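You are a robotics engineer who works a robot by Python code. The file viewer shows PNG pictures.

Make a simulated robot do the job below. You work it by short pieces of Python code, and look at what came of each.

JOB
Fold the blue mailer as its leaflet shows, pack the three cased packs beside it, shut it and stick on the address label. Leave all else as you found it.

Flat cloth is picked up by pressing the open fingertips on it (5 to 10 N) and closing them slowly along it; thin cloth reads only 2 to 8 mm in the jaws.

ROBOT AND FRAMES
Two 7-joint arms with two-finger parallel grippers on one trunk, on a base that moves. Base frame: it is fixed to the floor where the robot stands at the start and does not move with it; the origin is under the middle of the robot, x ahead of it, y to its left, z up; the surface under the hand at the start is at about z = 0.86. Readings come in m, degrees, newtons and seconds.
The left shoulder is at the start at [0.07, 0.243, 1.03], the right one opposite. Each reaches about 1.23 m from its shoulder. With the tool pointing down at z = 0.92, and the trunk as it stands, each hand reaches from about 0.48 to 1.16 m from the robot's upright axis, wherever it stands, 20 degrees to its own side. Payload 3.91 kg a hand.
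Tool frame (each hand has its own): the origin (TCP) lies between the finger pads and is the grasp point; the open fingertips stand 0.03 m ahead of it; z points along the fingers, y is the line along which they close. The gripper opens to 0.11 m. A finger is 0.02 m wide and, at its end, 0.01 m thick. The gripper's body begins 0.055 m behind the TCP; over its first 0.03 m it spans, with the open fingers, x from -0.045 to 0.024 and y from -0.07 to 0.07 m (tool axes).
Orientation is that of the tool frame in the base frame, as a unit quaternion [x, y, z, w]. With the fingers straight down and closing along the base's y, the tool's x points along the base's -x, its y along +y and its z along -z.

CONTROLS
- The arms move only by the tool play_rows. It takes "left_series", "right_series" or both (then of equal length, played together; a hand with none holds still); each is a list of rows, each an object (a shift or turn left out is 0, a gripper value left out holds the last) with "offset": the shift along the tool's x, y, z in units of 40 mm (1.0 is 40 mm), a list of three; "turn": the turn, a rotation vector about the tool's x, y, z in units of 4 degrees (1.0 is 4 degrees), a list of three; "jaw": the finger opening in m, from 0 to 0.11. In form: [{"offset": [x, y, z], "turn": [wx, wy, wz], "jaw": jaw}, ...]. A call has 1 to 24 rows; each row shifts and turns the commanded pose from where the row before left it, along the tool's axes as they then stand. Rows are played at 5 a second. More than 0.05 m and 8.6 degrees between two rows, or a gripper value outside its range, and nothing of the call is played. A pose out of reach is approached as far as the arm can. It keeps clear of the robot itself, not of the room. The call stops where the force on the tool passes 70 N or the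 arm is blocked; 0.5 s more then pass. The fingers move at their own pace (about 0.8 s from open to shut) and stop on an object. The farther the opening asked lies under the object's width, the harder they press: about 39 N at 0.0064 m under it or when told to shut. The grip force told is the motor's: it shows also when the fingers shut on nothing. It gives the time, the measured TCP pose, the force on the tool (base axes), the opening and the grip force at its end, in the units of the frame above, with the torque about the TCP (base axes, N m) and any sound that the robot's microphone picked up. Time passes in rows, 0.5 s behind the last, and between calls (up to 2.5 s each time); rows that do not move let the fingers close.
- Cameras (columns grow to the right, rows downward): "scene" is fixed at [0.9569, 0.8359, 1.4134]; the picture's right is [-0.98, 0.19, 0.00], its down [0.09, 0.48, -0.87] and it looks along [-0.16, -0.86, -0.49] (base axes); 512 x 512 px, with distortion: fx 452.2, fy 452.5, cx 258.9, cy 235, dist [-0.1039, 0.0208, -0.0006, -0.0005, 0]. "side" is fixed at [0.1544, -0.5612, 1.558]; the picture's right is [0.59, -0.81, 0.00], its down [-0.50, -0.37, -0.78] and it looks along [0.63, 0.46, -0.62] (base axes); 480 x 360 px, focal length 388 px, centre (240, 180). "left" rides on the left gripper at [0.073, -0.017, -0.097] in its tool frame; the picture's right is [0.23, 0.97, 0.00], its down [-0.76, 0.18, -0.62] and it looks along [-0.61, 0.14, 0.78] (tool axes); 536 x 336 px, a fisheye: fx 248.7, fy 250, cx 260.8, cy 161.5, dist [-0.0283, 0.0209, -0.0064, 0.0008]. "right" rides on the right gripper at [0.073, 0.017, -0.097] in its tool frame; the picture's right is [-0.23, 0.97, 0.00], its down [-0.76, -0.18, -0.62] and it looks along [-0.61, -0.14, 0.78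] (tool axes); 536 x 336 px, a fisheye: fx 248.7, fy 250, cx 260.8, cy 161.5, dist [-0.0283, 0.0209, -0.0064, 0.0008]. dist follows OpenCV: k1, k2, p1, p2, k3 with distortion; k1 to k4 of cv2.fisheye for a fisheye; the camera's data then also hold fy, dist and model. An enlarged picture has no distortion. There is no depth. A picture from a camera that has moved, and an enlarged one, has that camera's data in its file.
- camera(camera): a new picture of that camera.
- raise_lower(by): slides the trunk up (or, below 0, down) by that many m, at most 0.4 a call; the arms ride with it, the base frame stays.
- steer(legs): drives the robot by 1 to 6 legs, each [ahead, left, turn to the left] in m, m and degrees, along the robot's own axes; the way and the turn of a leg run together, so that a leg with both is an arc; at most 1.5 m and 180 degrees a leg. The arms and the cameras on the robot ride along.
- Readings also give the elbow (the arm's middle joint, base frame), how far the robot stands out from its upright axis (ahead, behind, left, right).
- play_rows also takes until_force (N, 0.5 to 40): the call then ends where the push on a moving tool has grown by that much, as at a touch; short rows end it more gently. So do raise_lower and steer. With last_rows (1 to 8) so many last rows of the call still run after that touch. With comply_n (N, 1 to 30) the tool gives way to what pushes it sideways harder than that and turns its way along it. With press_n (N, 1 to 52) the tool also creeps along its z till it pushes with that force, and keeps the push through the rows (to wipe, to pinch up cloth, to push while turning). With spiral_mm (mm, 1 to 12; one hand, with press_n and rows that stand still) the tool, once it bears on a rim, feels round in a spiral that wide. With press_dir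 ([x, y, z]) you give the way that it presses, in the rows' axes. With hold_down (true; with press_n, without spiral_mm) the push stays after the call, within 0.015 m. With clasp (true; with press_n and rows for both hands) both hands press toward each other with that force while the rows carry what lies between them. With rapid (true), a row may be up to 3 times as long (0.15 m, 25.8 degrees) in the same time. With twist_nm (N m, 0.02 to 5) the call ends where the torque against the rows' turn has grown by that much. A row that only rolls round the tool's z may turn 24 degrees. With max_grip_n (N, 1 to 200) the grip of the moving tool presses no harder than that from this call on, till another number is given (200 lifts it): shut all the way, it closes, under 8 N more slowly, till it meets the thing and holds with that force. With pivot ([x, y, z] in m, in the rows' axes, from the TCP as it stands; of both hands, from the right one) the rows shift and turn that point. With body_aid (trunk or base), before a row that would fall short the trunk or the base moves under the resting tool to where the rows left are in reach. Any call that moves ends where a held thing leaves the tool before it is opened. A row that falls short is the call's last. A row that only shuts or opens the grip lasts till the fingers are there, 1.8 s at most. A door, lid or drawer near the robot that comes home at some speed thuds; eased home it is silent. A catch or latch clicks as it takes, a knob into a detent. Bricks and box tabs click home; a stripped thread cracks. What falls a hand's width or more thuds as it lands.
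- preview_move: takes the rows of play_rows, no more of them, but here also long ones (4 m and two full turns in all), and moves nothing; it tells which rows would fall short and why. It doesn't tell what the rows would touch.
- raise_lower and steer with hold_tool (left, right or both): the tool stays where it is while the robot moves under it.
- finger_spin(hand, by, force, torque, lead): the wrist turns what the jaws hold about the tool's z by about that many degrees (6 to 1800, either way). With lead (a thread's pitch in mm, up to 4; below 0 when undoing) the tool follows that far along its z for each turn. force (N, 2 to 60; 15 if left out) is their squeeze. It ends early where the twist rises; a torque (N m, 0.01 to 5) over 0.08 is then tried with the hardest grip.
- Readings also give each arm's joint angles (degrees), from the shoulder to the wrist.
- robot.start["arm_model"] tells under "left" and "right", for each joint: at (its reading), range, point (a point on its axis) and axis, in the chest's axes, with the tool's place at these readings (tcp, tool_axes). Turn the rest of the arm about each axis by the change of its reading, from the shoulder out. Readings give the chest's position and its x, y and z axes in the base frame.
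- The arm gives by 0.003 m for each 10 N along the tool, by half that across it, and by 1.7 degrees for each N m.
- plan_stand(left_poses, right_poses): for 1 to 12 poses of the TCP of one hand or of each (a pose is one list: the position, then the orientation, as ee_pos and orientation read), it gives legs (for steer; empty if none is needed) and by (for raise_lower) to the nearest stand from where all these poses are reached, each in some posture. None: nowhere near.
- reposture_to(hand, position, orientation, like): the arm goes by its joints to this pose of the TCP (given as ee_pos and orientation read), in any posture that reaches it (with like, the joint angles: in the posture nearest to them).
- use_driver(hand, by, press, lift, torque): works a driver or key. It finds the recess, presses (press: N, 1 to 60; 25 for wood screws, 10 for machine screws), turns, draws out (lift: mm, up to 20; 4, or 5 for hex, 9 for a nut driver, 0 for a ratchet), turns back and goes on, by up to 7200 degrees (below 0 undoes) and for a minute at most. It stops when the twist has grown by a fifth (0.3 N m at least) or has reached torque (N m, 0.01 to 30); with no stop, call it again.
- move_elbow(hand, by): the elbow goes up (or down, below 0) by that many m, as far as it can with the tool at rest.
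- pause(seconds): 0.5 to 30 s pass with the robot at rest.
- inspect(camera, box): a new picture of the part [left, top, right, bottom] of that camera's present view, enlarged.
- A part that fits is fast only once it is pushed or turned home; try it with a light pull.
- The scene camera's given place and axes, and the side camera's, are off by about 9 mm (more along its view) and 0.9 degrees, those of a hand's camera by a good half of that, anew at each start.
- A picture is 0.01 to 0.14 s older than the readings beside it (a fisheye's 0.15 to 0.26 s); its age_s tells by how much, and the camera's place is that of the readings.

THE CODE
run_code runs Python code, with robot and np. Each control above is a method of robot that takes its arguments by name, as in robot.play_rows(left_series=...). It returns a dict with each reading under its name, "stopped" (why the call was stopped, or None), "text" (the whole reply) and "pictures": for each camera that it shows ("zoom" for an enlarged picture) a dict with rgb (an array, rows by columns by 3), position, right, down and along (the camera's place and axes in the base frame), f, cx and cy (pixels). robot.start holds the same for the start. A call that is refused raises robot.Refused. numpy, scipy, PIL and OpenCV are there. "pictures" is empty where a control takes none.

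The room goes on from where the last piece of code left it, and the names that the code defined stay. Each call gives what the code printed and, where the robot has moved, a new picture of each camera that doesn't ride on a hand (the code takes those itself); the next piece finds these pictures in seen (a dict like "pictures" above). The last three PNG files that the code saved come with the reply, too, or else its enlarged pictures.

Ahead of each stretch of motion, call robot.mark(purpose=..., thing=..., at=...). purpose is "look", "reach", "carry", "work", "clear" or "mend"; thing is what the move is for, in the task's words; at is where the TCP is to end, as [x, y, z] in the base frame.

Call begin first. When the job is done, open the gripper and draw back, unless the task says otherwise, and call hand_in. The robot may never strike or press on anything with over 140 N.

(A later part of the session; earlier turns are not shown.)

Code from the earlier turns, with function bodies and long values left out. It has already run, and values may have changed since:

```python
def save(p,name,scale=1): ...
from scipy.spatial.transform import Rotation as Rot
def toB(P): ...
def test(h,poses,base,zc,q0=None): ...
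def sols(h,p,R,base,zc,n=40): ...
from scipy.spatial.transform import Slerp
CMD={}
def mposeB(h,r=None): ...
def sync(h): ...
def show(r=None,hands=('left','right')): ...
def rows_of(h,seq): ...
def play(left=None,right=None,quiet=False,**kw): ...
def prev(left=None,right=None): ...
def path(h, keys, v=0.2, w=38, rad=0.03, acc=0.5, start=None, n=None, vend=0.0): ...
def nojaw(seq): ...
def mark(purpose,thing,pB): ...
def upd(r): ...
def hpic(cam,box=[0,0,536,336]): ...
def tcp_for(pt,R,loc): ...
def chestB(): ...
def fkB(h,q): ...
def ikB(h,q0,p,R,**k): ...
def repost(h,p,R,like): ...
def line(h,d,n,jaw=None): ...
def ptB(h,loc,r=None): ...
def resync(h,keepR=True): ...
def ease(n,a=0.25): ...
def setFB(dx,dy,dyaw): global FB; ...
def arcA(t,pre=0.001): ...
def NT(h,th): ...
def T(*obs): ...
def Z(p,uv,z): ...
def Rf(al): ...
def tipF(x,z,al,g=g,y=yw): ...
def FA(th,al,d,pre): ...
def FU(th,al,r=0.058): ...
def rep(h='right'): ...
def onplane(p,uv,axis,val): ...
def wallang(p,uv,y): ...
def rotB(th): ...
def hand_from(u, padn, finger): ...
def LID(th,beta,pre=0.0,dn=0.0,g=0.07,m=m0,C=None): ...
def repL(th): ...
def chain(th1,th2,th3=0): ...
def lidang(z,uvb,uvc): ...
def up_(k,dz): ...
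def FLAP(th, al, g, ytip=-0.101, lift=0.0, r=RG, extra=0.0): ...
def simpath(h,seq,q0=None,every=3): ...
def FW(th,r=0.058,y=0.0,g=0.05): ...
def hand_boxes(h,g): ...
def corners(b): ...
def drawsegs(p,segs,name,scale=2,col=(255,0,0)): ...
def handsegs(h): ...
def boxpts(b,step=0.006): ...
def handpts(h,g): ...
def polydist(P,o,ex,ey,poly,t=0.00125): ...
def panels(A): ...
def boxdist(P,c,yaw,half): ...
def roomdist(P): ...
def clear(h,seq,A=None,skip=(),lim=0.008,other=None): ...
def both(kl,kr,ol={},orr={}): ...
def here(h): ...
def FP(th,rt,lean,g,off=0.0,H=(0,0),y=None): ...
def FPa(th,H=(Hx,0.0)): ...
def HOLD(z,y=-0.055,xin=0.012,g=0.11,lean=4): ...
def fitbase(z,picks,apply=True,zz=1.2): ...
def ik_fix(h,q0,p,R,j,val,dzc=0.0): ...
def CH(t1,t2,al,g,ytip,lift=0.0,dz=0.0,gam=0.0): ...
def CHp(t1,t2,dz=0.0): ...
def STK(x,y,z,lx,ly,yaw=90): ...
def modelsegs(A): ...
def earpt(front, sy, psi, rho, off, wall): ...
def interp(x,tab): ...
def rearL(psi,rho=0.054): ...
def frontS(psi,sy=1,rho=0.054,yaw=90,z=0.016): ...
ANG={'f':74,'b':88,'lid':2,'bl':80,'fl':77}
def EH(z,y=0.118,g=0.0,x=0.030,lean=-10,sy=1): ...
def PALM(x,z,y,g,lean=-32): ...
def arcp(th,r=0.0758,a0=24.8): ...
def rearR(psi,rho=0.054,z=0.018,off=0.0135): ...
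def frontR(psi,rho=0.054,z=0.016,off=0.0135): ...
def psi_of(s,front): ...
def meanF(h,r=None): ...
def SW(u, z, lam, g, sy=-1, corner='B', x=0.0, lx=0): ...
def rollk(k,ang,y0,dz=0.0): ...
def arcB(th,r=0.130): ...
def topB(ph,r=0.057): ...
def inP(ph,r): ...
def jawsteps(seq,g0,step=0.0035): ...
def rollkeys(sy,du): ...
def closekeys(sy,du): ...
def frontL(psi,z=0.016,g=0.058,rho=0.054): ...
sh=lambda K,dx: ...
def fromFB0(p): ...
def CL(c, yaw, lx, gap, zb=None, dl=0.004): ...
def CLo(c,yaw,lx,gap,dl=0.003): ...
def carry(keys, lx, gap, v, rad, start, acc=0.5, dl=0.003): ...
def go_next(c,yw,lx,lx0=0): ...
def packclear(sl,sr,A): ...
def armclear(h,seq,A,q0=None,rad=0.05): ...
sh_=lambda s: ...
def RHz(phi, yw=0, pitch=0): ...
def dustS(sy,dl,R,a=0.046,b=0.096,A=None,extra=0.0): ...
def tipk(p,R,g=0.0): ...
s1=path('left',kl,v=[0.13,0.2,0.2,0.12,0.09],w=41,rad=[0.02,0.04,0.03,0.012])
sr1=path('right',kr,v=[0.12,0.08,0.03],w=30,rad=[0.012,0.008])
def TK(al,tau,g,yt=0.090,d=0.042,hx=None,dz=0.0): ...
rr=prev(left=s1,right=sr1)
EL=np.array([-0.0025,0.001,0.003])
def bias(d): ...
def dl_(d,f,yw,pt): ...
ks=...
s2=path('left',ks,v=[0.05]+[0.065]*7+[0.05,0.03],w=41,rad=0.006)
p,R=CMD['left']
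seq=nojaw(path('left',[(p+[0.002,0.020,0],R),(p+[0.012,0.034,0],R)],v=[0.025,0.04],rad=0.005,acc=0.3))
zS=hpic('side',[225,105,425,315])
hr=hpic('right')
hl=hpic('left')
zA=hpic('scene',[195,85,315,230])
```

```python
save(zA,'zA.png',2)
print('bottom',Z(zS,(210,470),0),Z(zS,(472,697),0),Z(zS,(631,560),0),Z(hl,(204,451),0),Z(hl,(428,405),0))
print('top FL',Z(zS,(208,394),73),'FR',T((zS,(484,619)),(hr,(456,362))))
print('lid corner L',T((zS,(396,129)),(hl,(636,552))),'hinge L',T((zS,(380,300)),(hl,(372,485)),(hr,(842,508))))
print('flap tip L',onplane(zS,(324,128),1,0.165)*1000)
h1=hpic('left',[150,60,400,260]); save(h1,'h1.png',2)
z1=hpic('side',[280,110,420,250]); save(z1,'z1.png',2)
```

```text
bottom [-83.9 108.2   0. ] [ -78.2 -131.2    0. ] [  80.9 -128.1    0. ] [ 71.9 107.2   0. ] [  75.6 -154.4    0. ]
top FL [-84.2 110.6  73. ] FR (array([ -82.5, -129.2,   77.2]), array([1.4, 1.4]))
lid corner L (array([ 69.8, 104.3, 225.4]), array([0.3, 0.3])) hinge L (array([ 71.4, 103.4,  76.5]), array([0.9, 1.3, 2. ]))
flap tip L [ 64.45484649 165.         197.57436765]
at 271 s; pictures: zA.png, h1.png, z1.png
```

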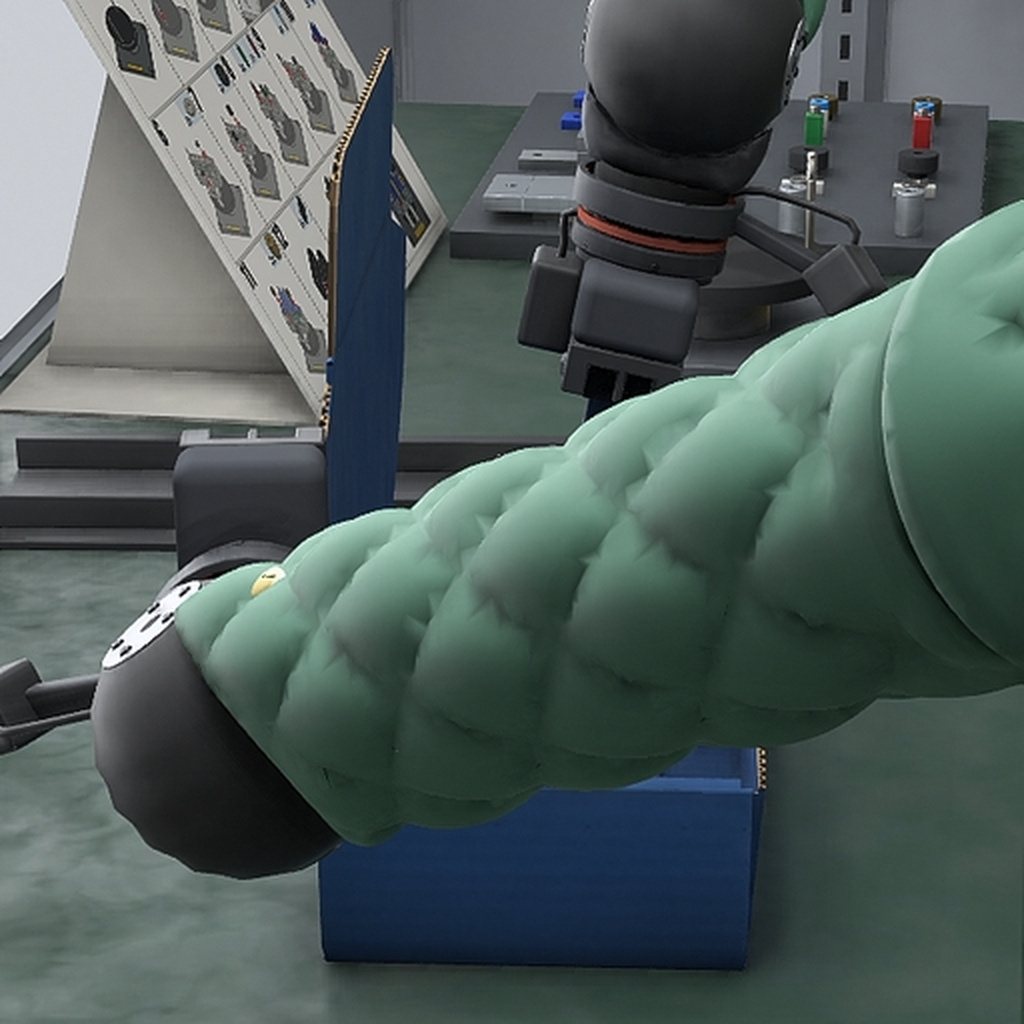

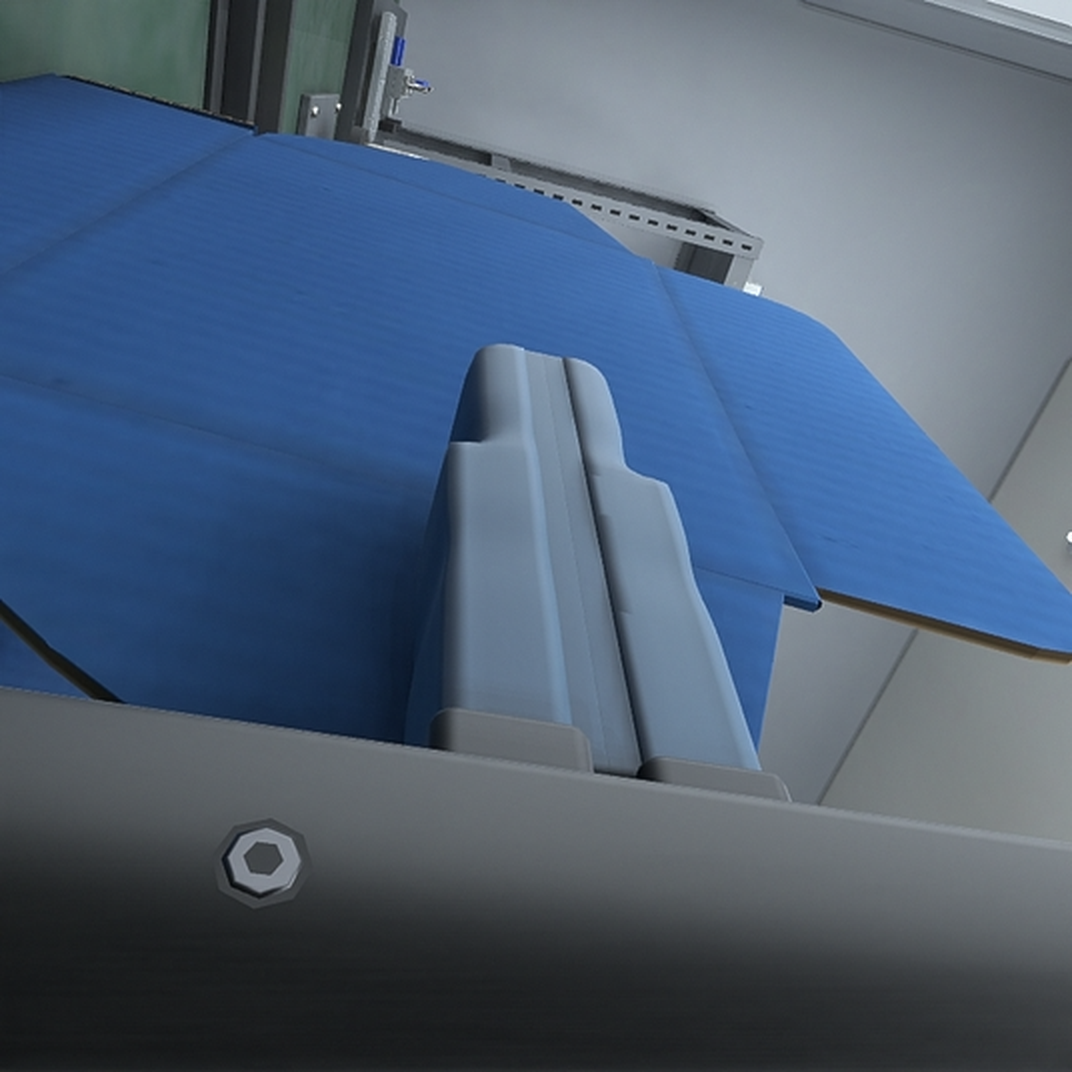

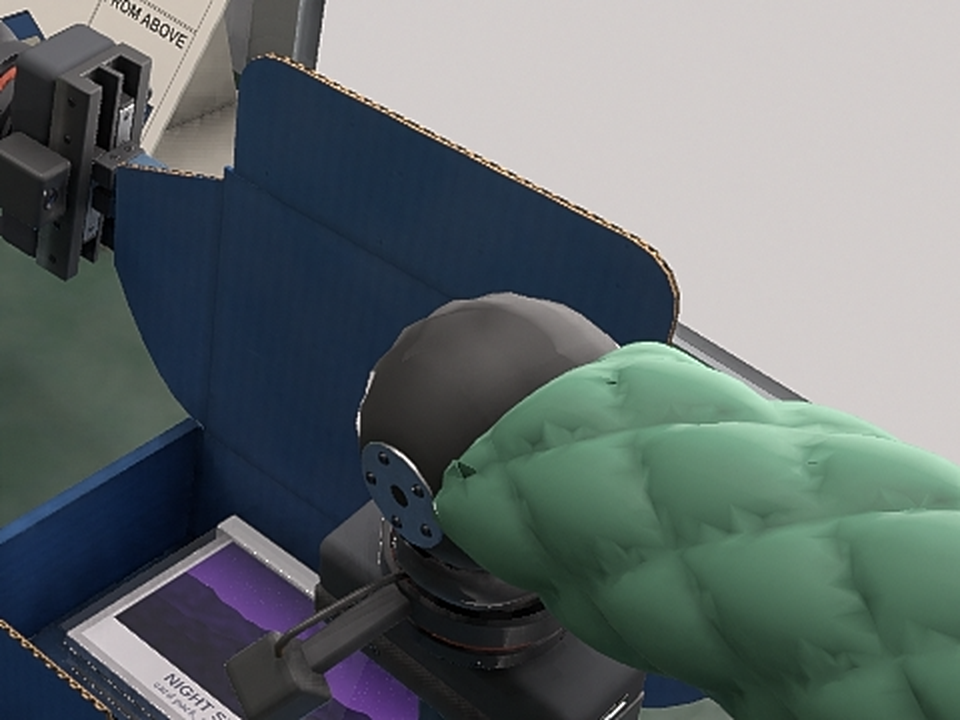

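```python
print(Z(zA,(325,961),0),Z(zA,(746,968),0))
zB=hpic('side',[235,175,395,315]); save(zB,'zB.png',2)
print('lid corner L',T((z1,(226,168)),(h1,(819,604)),(zA,(329,361))))
print('lid corner R',T((h1,(655,260)),(zA,(404,228))))
print('tuck top L',T((z1,(262,56)),(zA,(337,160))),'R',T((z1,(640,236)),(zA,(387,48))))
print('hinge R',onplane(h1,(255,133),2,0.0733)*1000,'hinge L',onplane(hl,(370,487),2,0.0733)*1000,onplane(z1,(205,425),2,0.0733)*1000)
print('R flap tip',onplane(h1,(569,201),2,0.198)*1000)
print('L flap tip',onplane(z1,(118,166),2,0.198)*1000)
```

```text
[ 75.3 114.4   0. ] [-84.4 110.2   0. ]
lid corner L (array([ 66.8, 100.5, 228.2]), array([0.7, 0.3, 0.7]))
lid corner R (array([  67.7, -105. ,  223.8]), array([6., 6.]))
tuck top L (array([ 63.2,  84.6, 293. ]), array([1.5, 1.5])) R (array([ 66.8, -92.5, 294.9]), array([1., 1.]))
hinge R [  73.24305528 -142.56125867   73.3       ] hinge L [68.77718728 98.808551   73.3       ] [ 76.39184983 104.85276003  73.3       ]
R flap tip [  74.53023225 -166.9588946   198.        ]
L flap tip [ 64.29251119 164.2266162  198.        ]
at 271 s; pictures: zB.png
```

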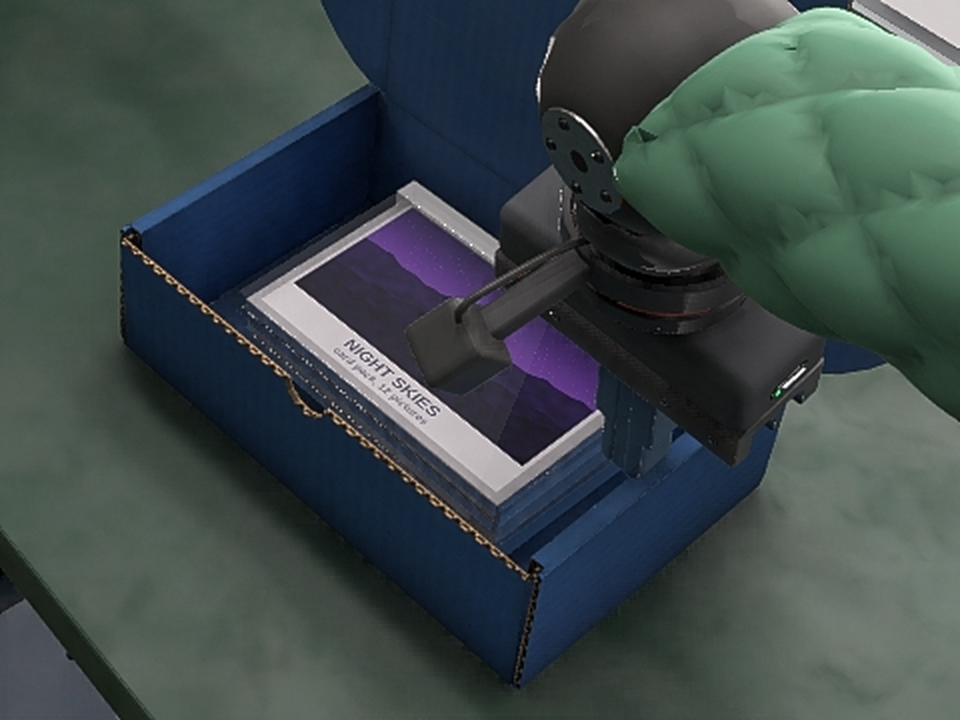

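```python
old=[((116,322),0),((497,664),0),((741,469),0),((113,217),73),((514,555),73)]; new=[(127,343),(518,685),(760,483),(124,237),(537,575)]
A0=np.array([Z(zB,uv,z)[:2] for uv,z in old]+[[79.2,122.9],[-80.8,123.0]]); B0=np.array([Z(zB,uv,z)[:2] for uv,(_,z) in zip(new,old)]+[[75.3,114.4],[-84.4,110.2]])
print(np.c_[A0,B0-A0])
a=A0-A0.mean(0); b=B0-B0.mean(0); th=np.arctan2((a[:,0]*b[:,1]-a[:,1]*b[:,0]).sum(),(a*b).sum()); R2=np.array([[np.cos(th),-np.sin(th)],[np.sin(th),np.cos(th)]]); t=B0.mean(0)-R2@A0.mean(0); print(t,np.degrees(th))
setFB(t[0]/1000-0.0003,t[1]/1000+0.001,np.degrees(th)); YC=0.0
print('lid corner L',T((z1,(226,168)),(h1,(819,604)),(zA,(329,361))),'tuck top',T((z1,(262,56)),(zA,(337,160))),T((z1,(640,236)),(zA,(387,48))),'hinge',onplane(z1,(205,425),2,0.0733)*1000,onplane(z1,(118,166),2,0.198)*1000)
for bb in (86,90):
    ANG.update(b=bb,lid=90-bb+3); drawsegs(z1,modelsegs(ANG),'o%d.png'%bb)
drawsegs(hl,modelsegs(ANG),'o3.png')
```

```text
[[ -78.4  122.4   -4.5  -13.6]
 [ -77.7 -119.1   -0.7  -11.8]
 [  80.1 -119.8    0.1  -10.1]
 [ -82.1  120.4   -4.3  -13.1]
 [ -80.6 -118.5   -0.2  -11.6]
 [  79.2  122.9   -3.9   -8.5]
 [ -80.8  123.    -3.6  -12.8]]
[ -2.12769537 -11.05417526] 0.9780206277498604
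lid corner L (array([ 71.2, 109.3, 228.2]), array([0.7, 0.3, 0.7])) tuck top (array([ 67.3,  93.5, 293. ]), array([1.5, 1.5])) (array([ 67.9, -83.6, 294.9]), array([1., 1.])) hinge [ 80.76939187 113.54483616  73.3       ] [ 69.68525942 173.11656436 198.        ]
at 271 s; pictures: o86.png, o90.png, o3.png
```

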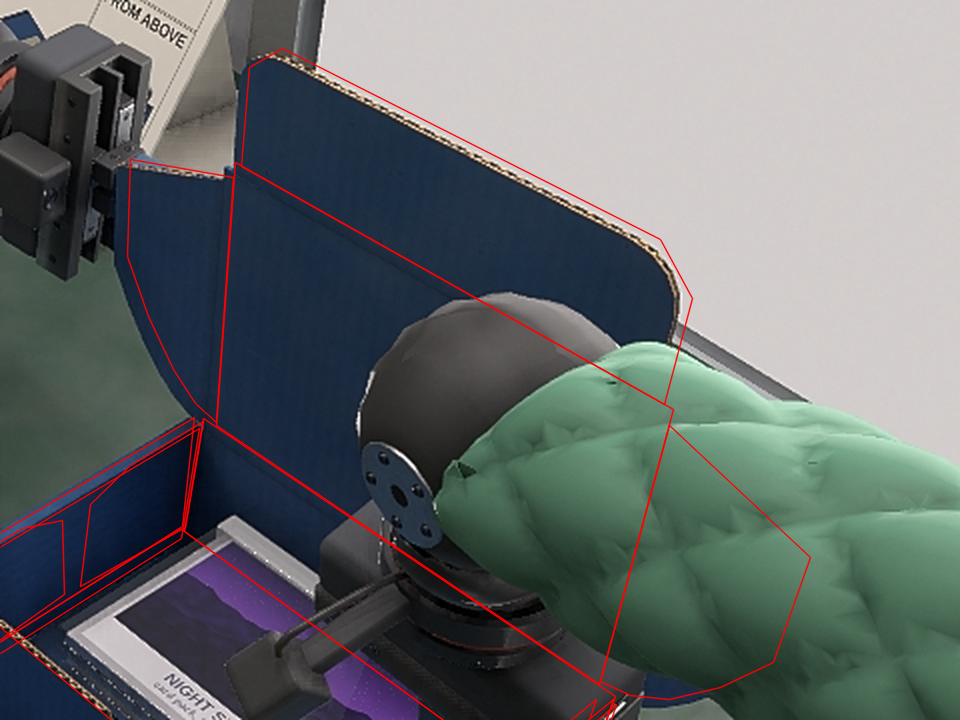

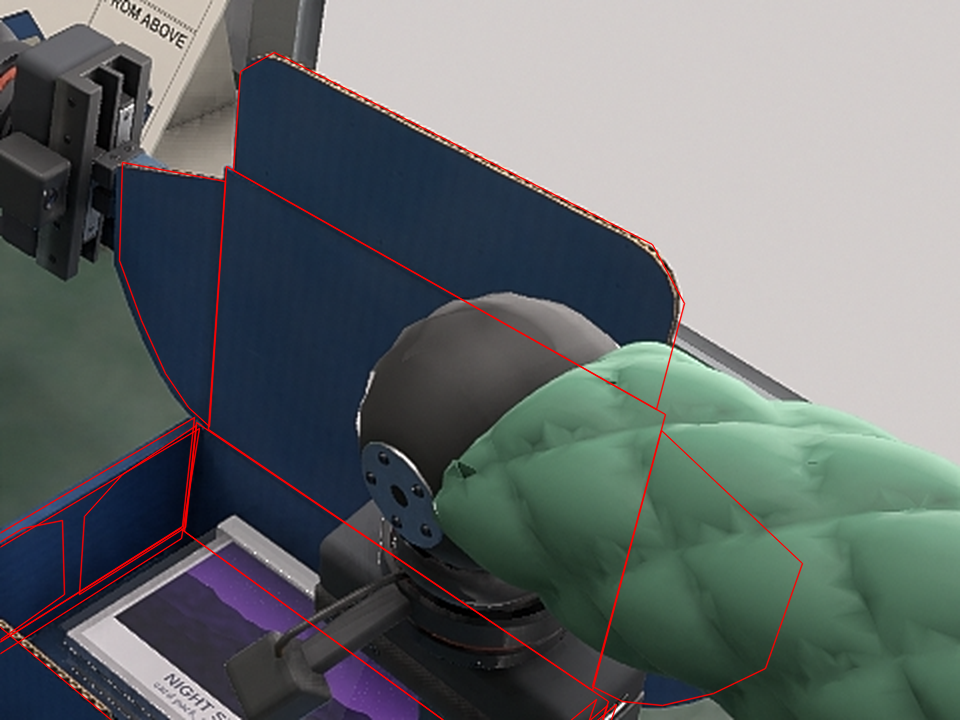

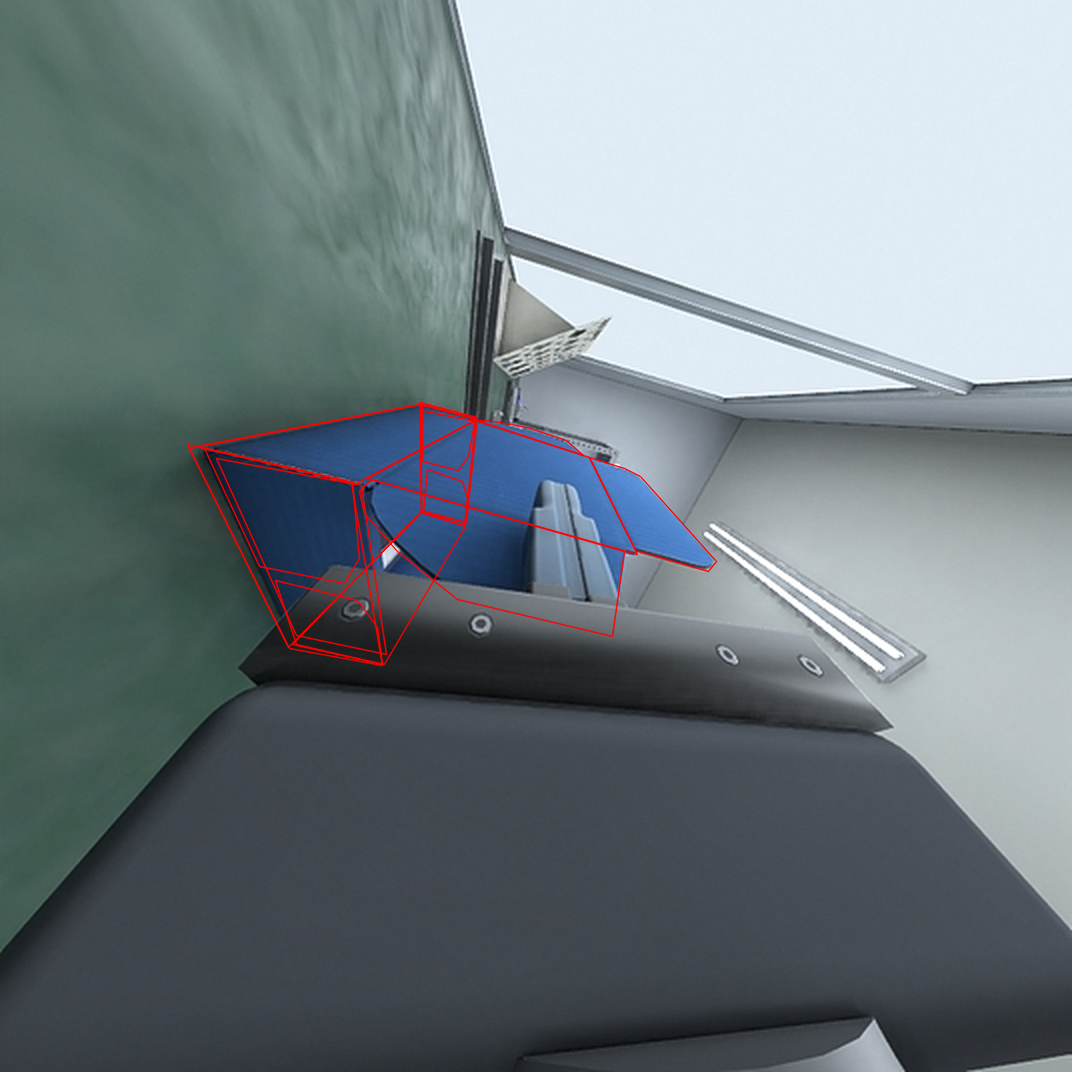

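```python
ANG.update(b=90,lid=3,dl=2,dr=0,f=87)
HX_,HZ_=0.0793,0.0736
def FLP(sy,al,dl,g,back=0.0,dz=0.0):
    gam,cs,at,bt=(75,1,0.031,0.103) if sy>0 else (68,-1,0.031,0.100)
    a=np.radians(al); eb=np.array([-np.cos(a),0,np.sin(a)]); n=np.array([-np.sin(a),0,-np.cos(a)]); Y=np.array([0,sy,0.])
    d=np.radians(dl); ea=Y*np.cos(d)+n*np.sin(d); G=np.radians(gam)
    u=np.cos(G)*ea+np.sin(G)*eb; tx=cs*(-np.sin(G)*ea+np.cos(G)*eb); R=np.stack([tx,np.cross(-u,tx),-u],1)
    c=np.array([HX_,0,HZ_+dz])+Y*0.1095+eb*bt+ea*at+u*back
    return (tcp_for(c,R,[0,0,0.03]),R,g)
def AG(al,dl,tau=0): return dict(ANG,lid=90-al,dl=dl,dr=dl,tuck=tau)
tl=CMD['left'][0]+CMD['left'][1]@[0,0,0.03]; Rl=CMD['left'][1]; preFL=FLP(1,87,2,0.036,0.05); preFR=FLP(-1,87,0,0.036,0.05)
slp=Slerp([0,1],Rot.from_matrix([Rl,preFL[1]]))
kl=[tipk(tl+[0.006,0.075,0.012],slp([0.18]).as_matrix()[0]),tipk([0.088,0.20,0.235],slp([0.6]).as_matrix()[0],0.02),preFL]
tr=CMD['right'][0]+CMD['right'][1]@[0,0,0.03]; Rq=CMD['right'][1]; slq=Slerp([0,1],Rot.from_matrix([Rq,preFR[1]]))
kr=[tipk(tr+[-0.002,-0.008,0.035],slq([0.08]).as_matrix()[0]),tipk([0.0,-0.185,0.225],slq([0.6]).as_matrix()[0],0.02),tipk([0.055,-0.175,0.24],slq([0.9]).as_matrix()[0],0.036),preFR]
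sl,sr=both(kl,kr,dict(v=0.14,w=40,rad=[0.02,0.03]),dict(v=[0.1,0.18,0.15,0.1],w=40,rad=[0.015,0.04,0.015]))
print(len(sl)); clear('left',sl,ANG,other=sr,lim=0.015); clear('right',sr[1:],ANG,lim=0.015)
st=[(87,d) for d in np.linspace(2,94,13)]+[(a,94) for a in np.linspace(87,55,6)[1:]]
fl=[FLP(1,a,d,0.0025) for a,d in st]; fr=[FLP(-1,a,d,0.0025) for a,d in st]
clear('left',fl,[AG(a,d) for a,d in st],skip=('dustl',),other=fr,lim=0.02); clear('right',fr,[AG(a,d) for a,d in st],skip=('dustr',),lim=0.02)
simpath('left',sl+fl,every=4); simpath('right',sr+fr,every=4); rr=prev(left=sl+fl,right=sr+fr)
```

```text
17
clear left {'dustl/brk': (np.float64(12.7), 0), 'dustl/fing': (np.float64(3.2), 0), 'dustl/tip': (np.float64(5.5), 0), 'lid/tip': (np.float64(8.3), 0)}
clear right {'inr/tip': (np.float64(10.6), 0), 'outr/tip': (np.float64(10.3), 0)}
clear left {'lid/tip': (np.float64(19.2), 12), 'tuck/cam': (np.float64(18.5), 0)}
clear right {'lid/tip': (np.float64(19.7), 12)}
0 [ 90. 146. 177.] [  79   59 -108   96   13   44  -35] err 0 0 elb [-0.26  0.62  0.42] wr [0.08 0.33 0.19]
4 [ 98. 215. 205.] [ 79  62 -99  91 -18  57 -27] err 0 0 elb [-0.28  0.64  0.43] wr [0.12 0.39 0.27]
8 [ 93. 216. 243.] [ 82  62 -92  95 -46  66 -28] err 0 0 elb [-0.28  0.64  0.44] wr [0.13 0.36 0.37]
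12 [ 80. 189. 255.] [ 84  59 -89 102 -71  71 -30] err 0 0 elb [-0.26  0.62  0.46] wr [0.1  0.28 0.42]
16 [ 68. 161. 254.] [ 85  57 -89 109 -88  73 -32] err 0 0 elb [-0.24  0.61  0.46] wr [0.06 0.21 0.44]
20 [ 56. 145. 205.] [  80   57  -88  112 -100   69   -4] err 0 0 elb [-0.24  0.61  0.43] wr [0.03 0.19 0.39]
24 [ 40. 131. 204.] [  78   56  -87  117 -110   73   34] err 0 0 elb [-0.24  0.6   0.42] wr [-0.01  0.16  0.38]
28 [ 34. 112. 203.] [  79   52  -89  118 -117   80   70] err 0 0 elb [-0.21  0.58  0.42] wr [-0.02  0.12  0.38]
32 [ -6. 107. 181.] [  77   54  -95  128 -143   80   92] err 0 0 elb [-0.23  0.59  0.4 ] wr [-0.12  0.1   0.33]
34 [-28. 107. 160.] [  72   54  -98  132 -164   82   99] err 0 0 elb [-0.24  0.59  0.38] wr [-0.17  0.1   0.28]
0 [ -14. -110.  106.] [  84   32 -105  111   67  -69   79] err 0 0 elb [-0.21 -0.57  0.43] wr [-0.05 -0.12  0.29]
4 [ -13. -136.  165.] [ 82  38 -97 114  69 -71  57] err 0 0 elb [-0.24 -0.62  0.42] wr [-0.06 -0.16  0.35]
8 [  -6. -180.  233.] [ 83  45 -90 115  79 -70  20] err 0 0 elb [-0.29 -0.66  0.44] wr [-0.04 -0.23  0.41]
12 [  38. -188.  264.] [ 81  43 -84 108  89 -71 -17] err 0 0 elb [-0.28 -0.66  0.43] wr [ 0.02 -0.25  0.44]
16 [  70. -170.  248.] [ 79  39 -82 101  92 -73 -37] err 0 0 elb [-0.26 -0.63  0.41] wr [ 0.06 -0.24  0.42]
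20 [  55. -148.  200.] [ 74  39 -82 106  77 -68  -5] err 0 0 elb [-0.26 -0.63  0.37] wr [ 0.02 -0.21  0.37]
24 [  38. -133.  199.] [ 73  38 -82 112  61 -73  34] err 0 0 elb [-0.26 -0.62  0.36] wr [-0.03 -0.17  0.37]
28 [  31. -112.  199.] [ 74  33 -84 113  53 -84  70] err 0 0 elb [-0.23 -0.58  0.36] wr [-0.05 -0.12  0.37]
32 [  -8. -107.  176.] [ 71  34 -91 122  27 -85  89] err 0 0 elb [-0.24 -0.59  0.34] wr [-0.14 -0.1   0.31]
34 [ -29. -107.  154.] [ 64  35 -92 125   6 -86  92] err 0 0 elb [-0.27 -0.59  0.29] wr [-0.19 -0.1   0.26]
preview: every row is in reach
at 271 s; pictures: scene, side
```

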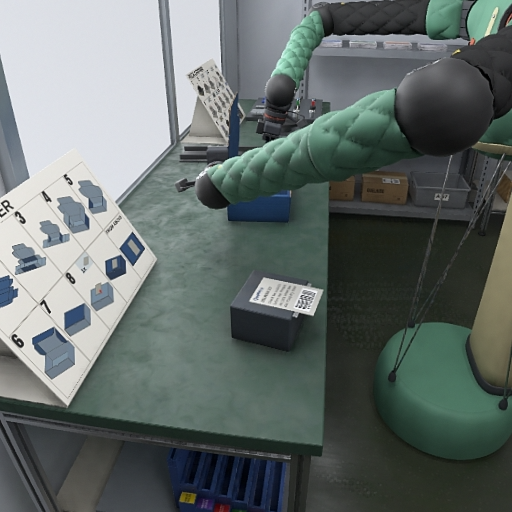

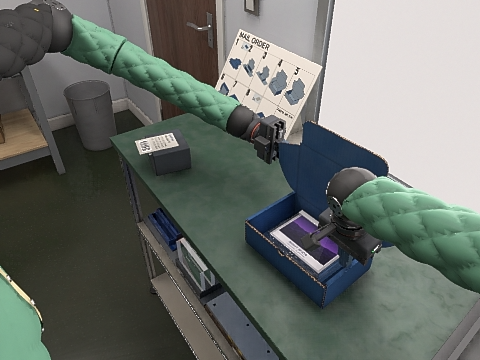

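```python
sl,sr=jawsteps(sl,0.0),jawsteps(sr,0.0)
mark('reach','mailer: dust flaps',(preFL[0]+preFR[0])/2)
r=play(left=sl,right=sr); print(toB(r['left_elbow']),toB(r['right_elbow']))
zS=hpic('side',[245,85,445,275]); save(zS,'zS.png',2)
hr=hpic('right'); save(hr,'hr.png',2)
hl=hpic('left'); save(hl,'hl.png',2)
zA=hpic('scene',[195,85,315,230])
```

```text
left p [ 71.1 159.9 251.7] err [ 3.  -1.3 -1.8] [-0.3  0.8 -0. ] F [-0.52 -0.84  0.5 ] M [-0.03  0.02  0.02] gap 0.0355 grip 0.0 q [ 113   53 -124  109  -76   56  -34]
right p [  69.5 -169.7  247.4] err [-0.7  0.8 -0.1] [ 0.1  0.2 -0.3] F [0.17 0.14 0.2 ] M [-0.01 -0.02  0.01] gap 0.036 grip 0.0 q [  93   40 -100  102  101  -61  -37]
  | left joints allow a turn about the tool's z of: [130.0, -210.0] / right joints allow a turn about the tool's z of: [230.0, -130.0] / stops so far: 1
[-0.23945203  0.58584395  0.6044    ] [-0.25529022 -0.63096833  0.5061    ]
at 275 s; pictures: scene, side, zS.png, hr.png, hl.png
```

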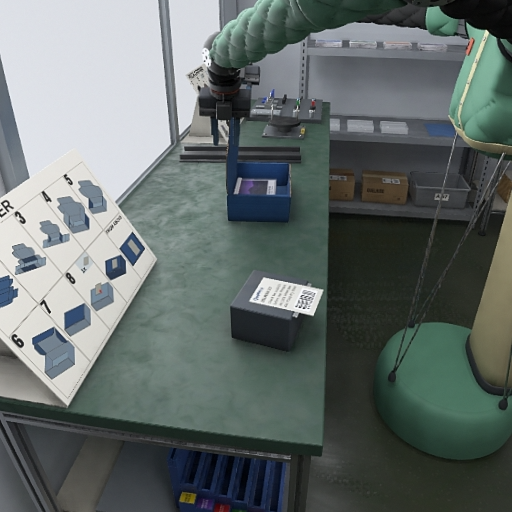

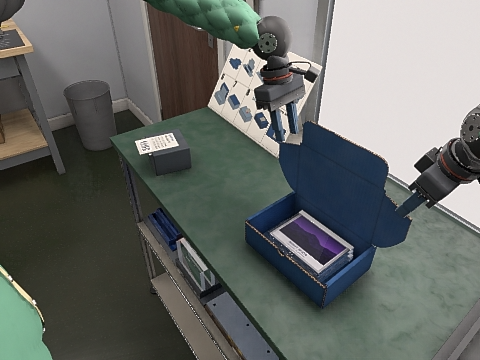

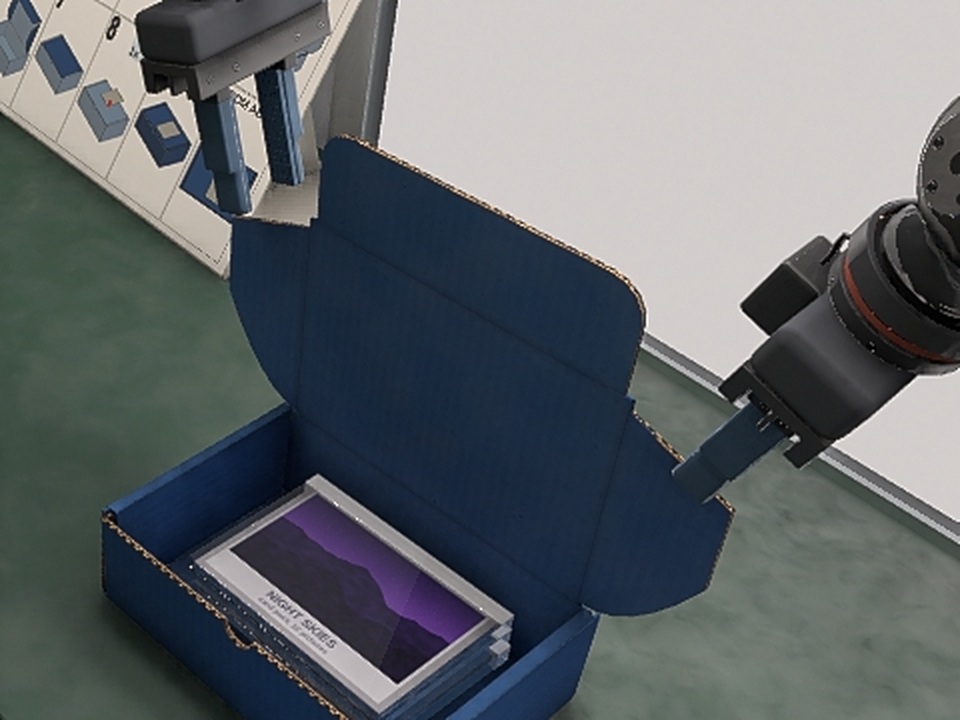

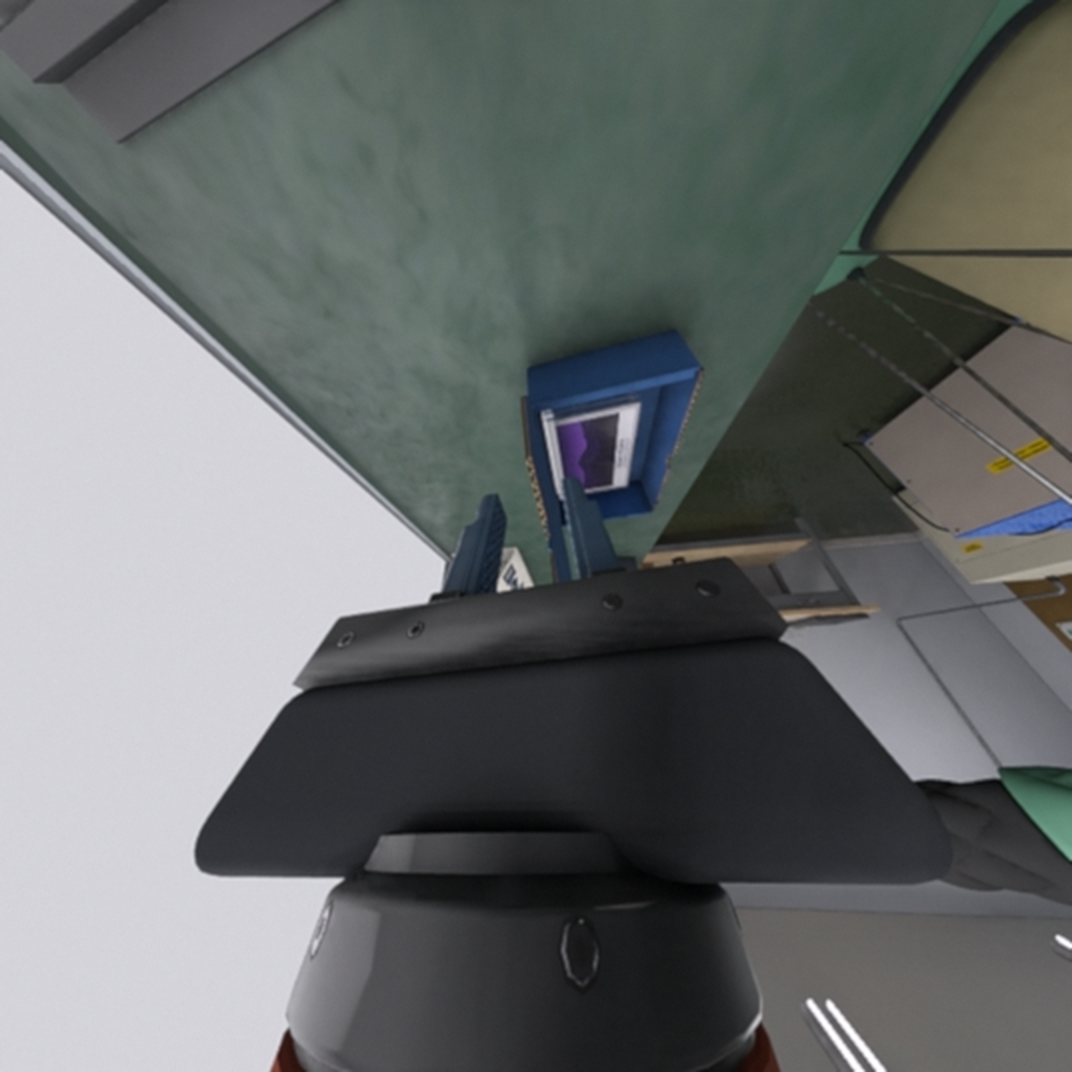

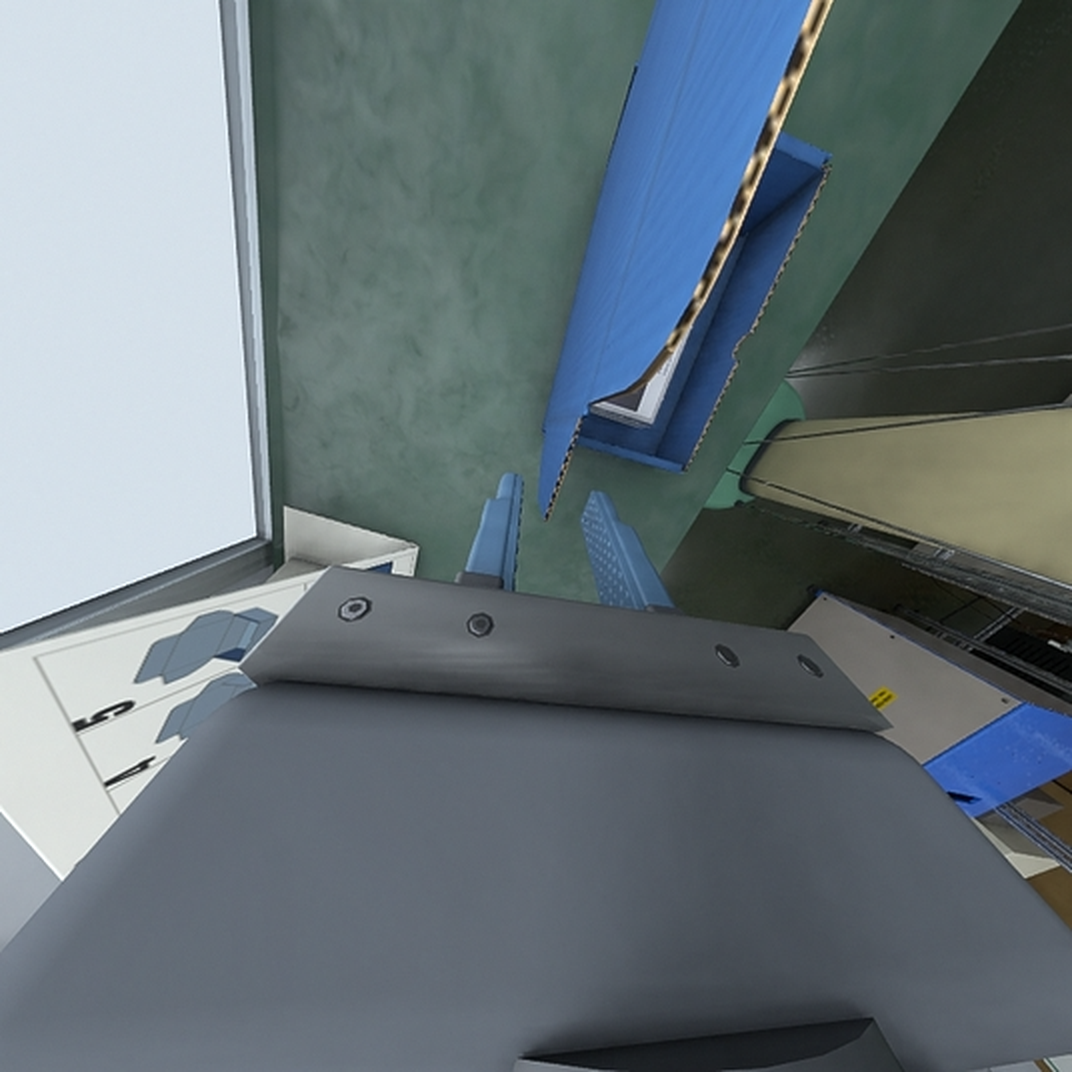

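```python
show()
```

```text
left p [ 71.1 159.9 251.7] err [ 3.  -1.3 -1.8] [-0.3  0.8 -0. ] F [-0.52 -0.84  0.5 ] M [-0.03  0.02  0.02] gap 0.0355 grip 0.0 q [ 113   53 -124  109  -76   56  -34]
right p [  69.5 -169.7  247.4] err [-0.7  0.8 -0.1] [ 0.1  0.2 -0.3] F [0.17 0.14 0.2 ] M [-0.01 -0.02  0.01] gap 0.036 grip 0.0 q [  93   40 -100  102  101  -61  -37]
  | left joints allow a turn about the tool's z of: [130.0, -210.0] / right joints allow a turn about the tool's z of: [230.0, -130.0] / stops so far: 1
at 275 s; pictures: none, as the robot has not moved
```

```python
sd=hpic('side',[245,85,445,275]); sc=hpic('scene',[195,85,315,230])
drawsegs(sd,modelsegs(ANG),'a.png',2); drawsegs(sc,modelsegs(ANG),'b.png',2)
pl=hpic('left'); pr=hpic('right')
im=np.vstack([pl['rgb'],pr['rgb']]); save(im,'c.png',2)
```

```text
at 275 s; pictures: a.png, b.png
```

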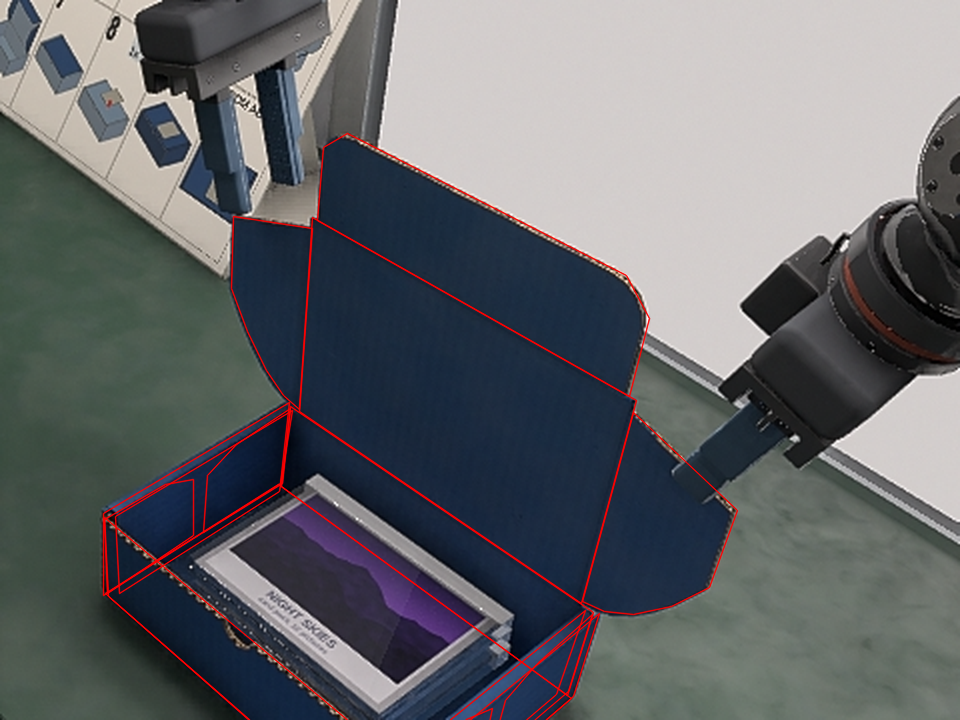

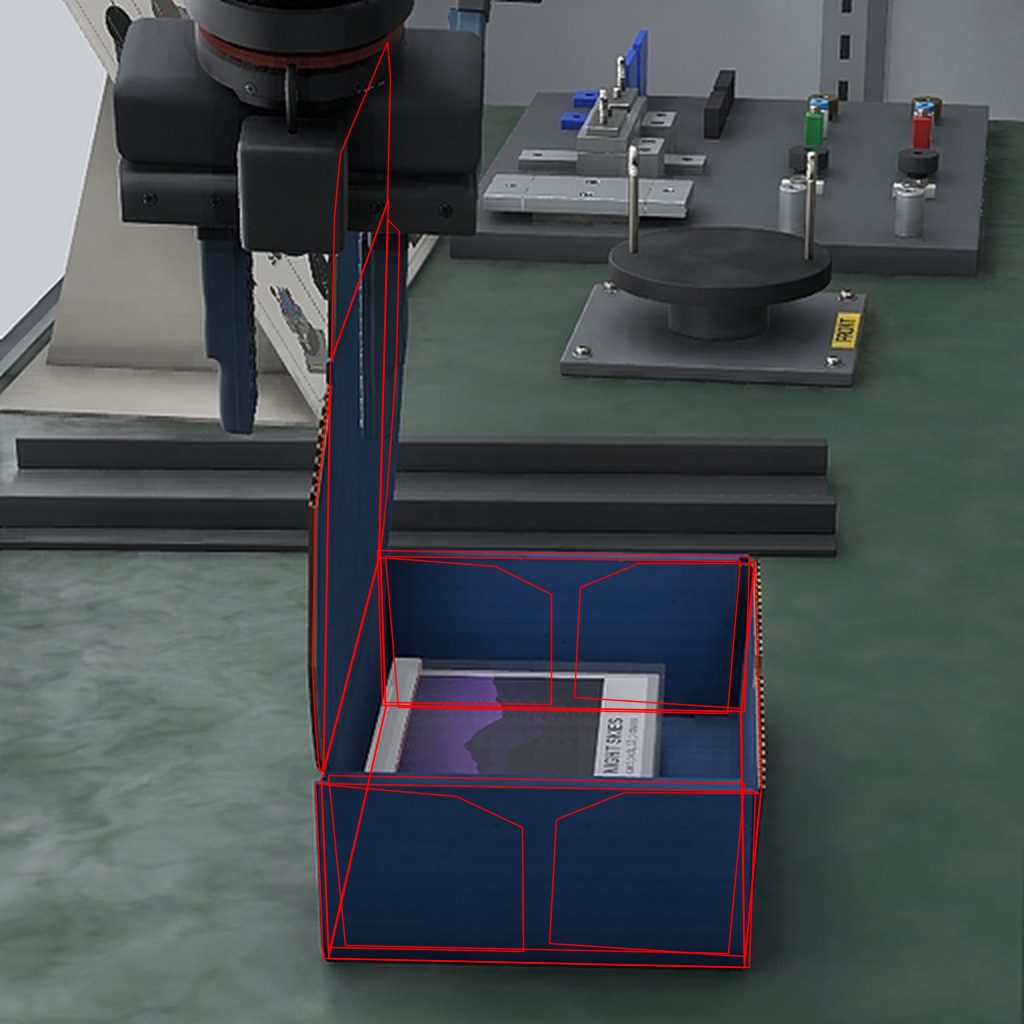

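```python
def off(k,d): return (k[0]+np.array(d),k[1],k[2])
OL=np.array([-0.002,0.001,0.001]); OR=np.array([0.0005,-0.0005,0.])
kl=[off(FLP(1,87,2,0.020),OL)]; kr=[off(FLP(-1,87,0,0.020),OR)]
sl,sr=both(kl,kr,dict(v=0.08,acc=0.4),dict(v=0.08,acc=0.4))
sl=jawsteps(sl,0.036); sr=jawsteps(sr,0.036)
print([x[2] for x in sl])
clear('left',sl,ANG,skip=('D','H','N')); clear('right',sr,ANG,skip=('D','H','N'))
mark('reach','dust flaps of the mailer',kl[0][0])
r=play(left=sl,right=sr)
pl=hpic('left'); pr=hpic('right')
save(np.vstack([pl['rgb'],pr['rgb']]),'c.png',1)
```

```text
[None, 0.032285350502691934, 0.027999999999999983, 0.023714649497308036, None, 0.02]
clear left {'dustl/fing': (np.float64(6.6), 5), 'dustl/tip': (np.float64(6.6), 5)}
clear right {}
left p [ 71.4 148.  205.8] err [ 2.3 -1.2 -0.5] [ 0.2  0.7 -0.1] F [0.07 0.12 0.3 ] M [ 0.   -0.02 -0.02] gap 0.0197 grip 0.1 q [ 109   51 -125  109  -79   53  -33]
right p [  72.9 -150.3  200.5] err [-0.2  2.  -0.7] [0.  0.2 0.1] F [ 0.36 -0.22  0.6 ] M [-0.02 -0.    0.01] gap 0.0198 grip 0.1 q [  90   37 -101  101   98  -59  -37]
  | left joints allow a turn about the tool's z of: [140.0, -210.0] / right joints allow a turn about the tool's z of: [230.0, -130.0] / stops so far: 1
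at 277 s; pictures: scene, side, c.png
```

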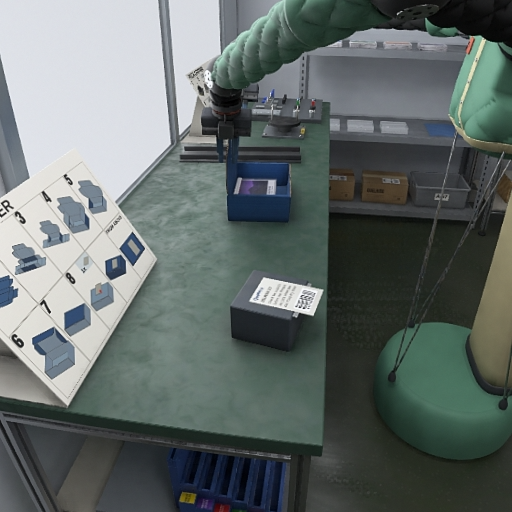

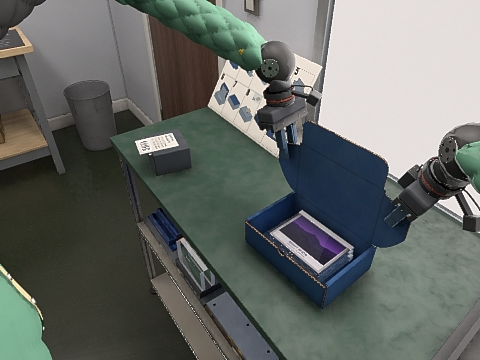

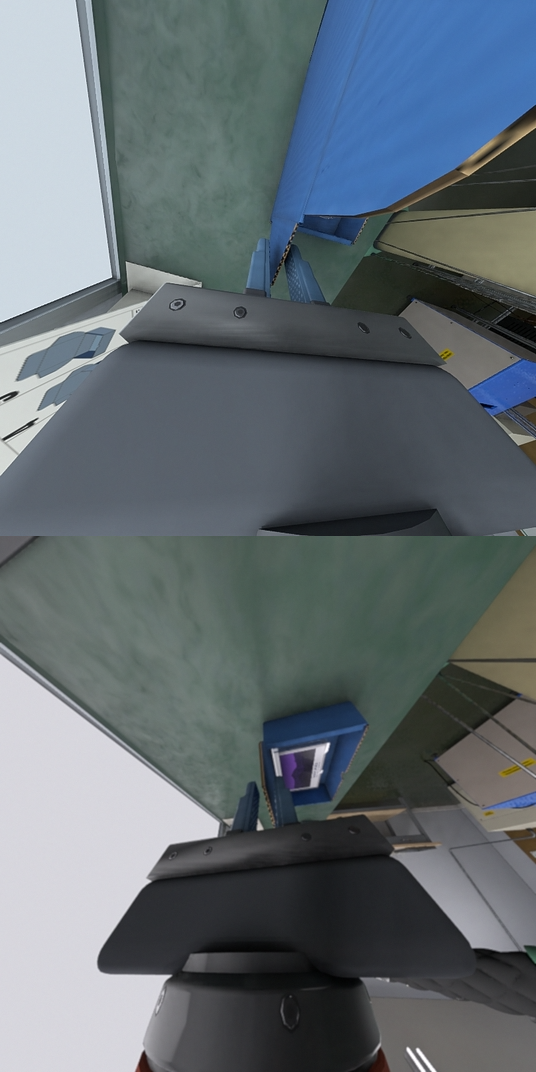

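```python
OL=np.array([-0.002,0.001,0.0005]); OR=np.array([0.0002,-0.0015,0.0005])
mark('reach','dust flaps of the mailer',FLP(1,87,2,0)[0])
r=play(left=[off(FLP(1,87,2,0.0),OL)]*3,right=[off(FLP(-1,87,0,0.0),OR)]*3)
```

```text
left p [ 71.5 146.7 203.7] err [ 2.4 -2.5 -2.1] [-0.   0.5 -0. ] F [-0.66 -0.26  0.8 ] M [-0.12  0.01 -0.05] gap 0.002 grip 39.1 q [ 109   51 -125  109  -79   52  -33]
right p [  73.  -151.5  201.7] err [ 0.2  1.8 -0. ] [-0.   0.4  0.3] F [0.52 0.84 0.2 ] M [-0.03  0.07 -0.02] gap 0.0019 grip 39.3 q [  90   38 -101  101   98  -59  -37]
  | left joints allow a turn about the tool's z of: [140.0, -210.0] / right joints allow a turn about the tool's z of: [230.0, -130.0] / stops so far: 1
at 277 s; pictures: scene, side
```

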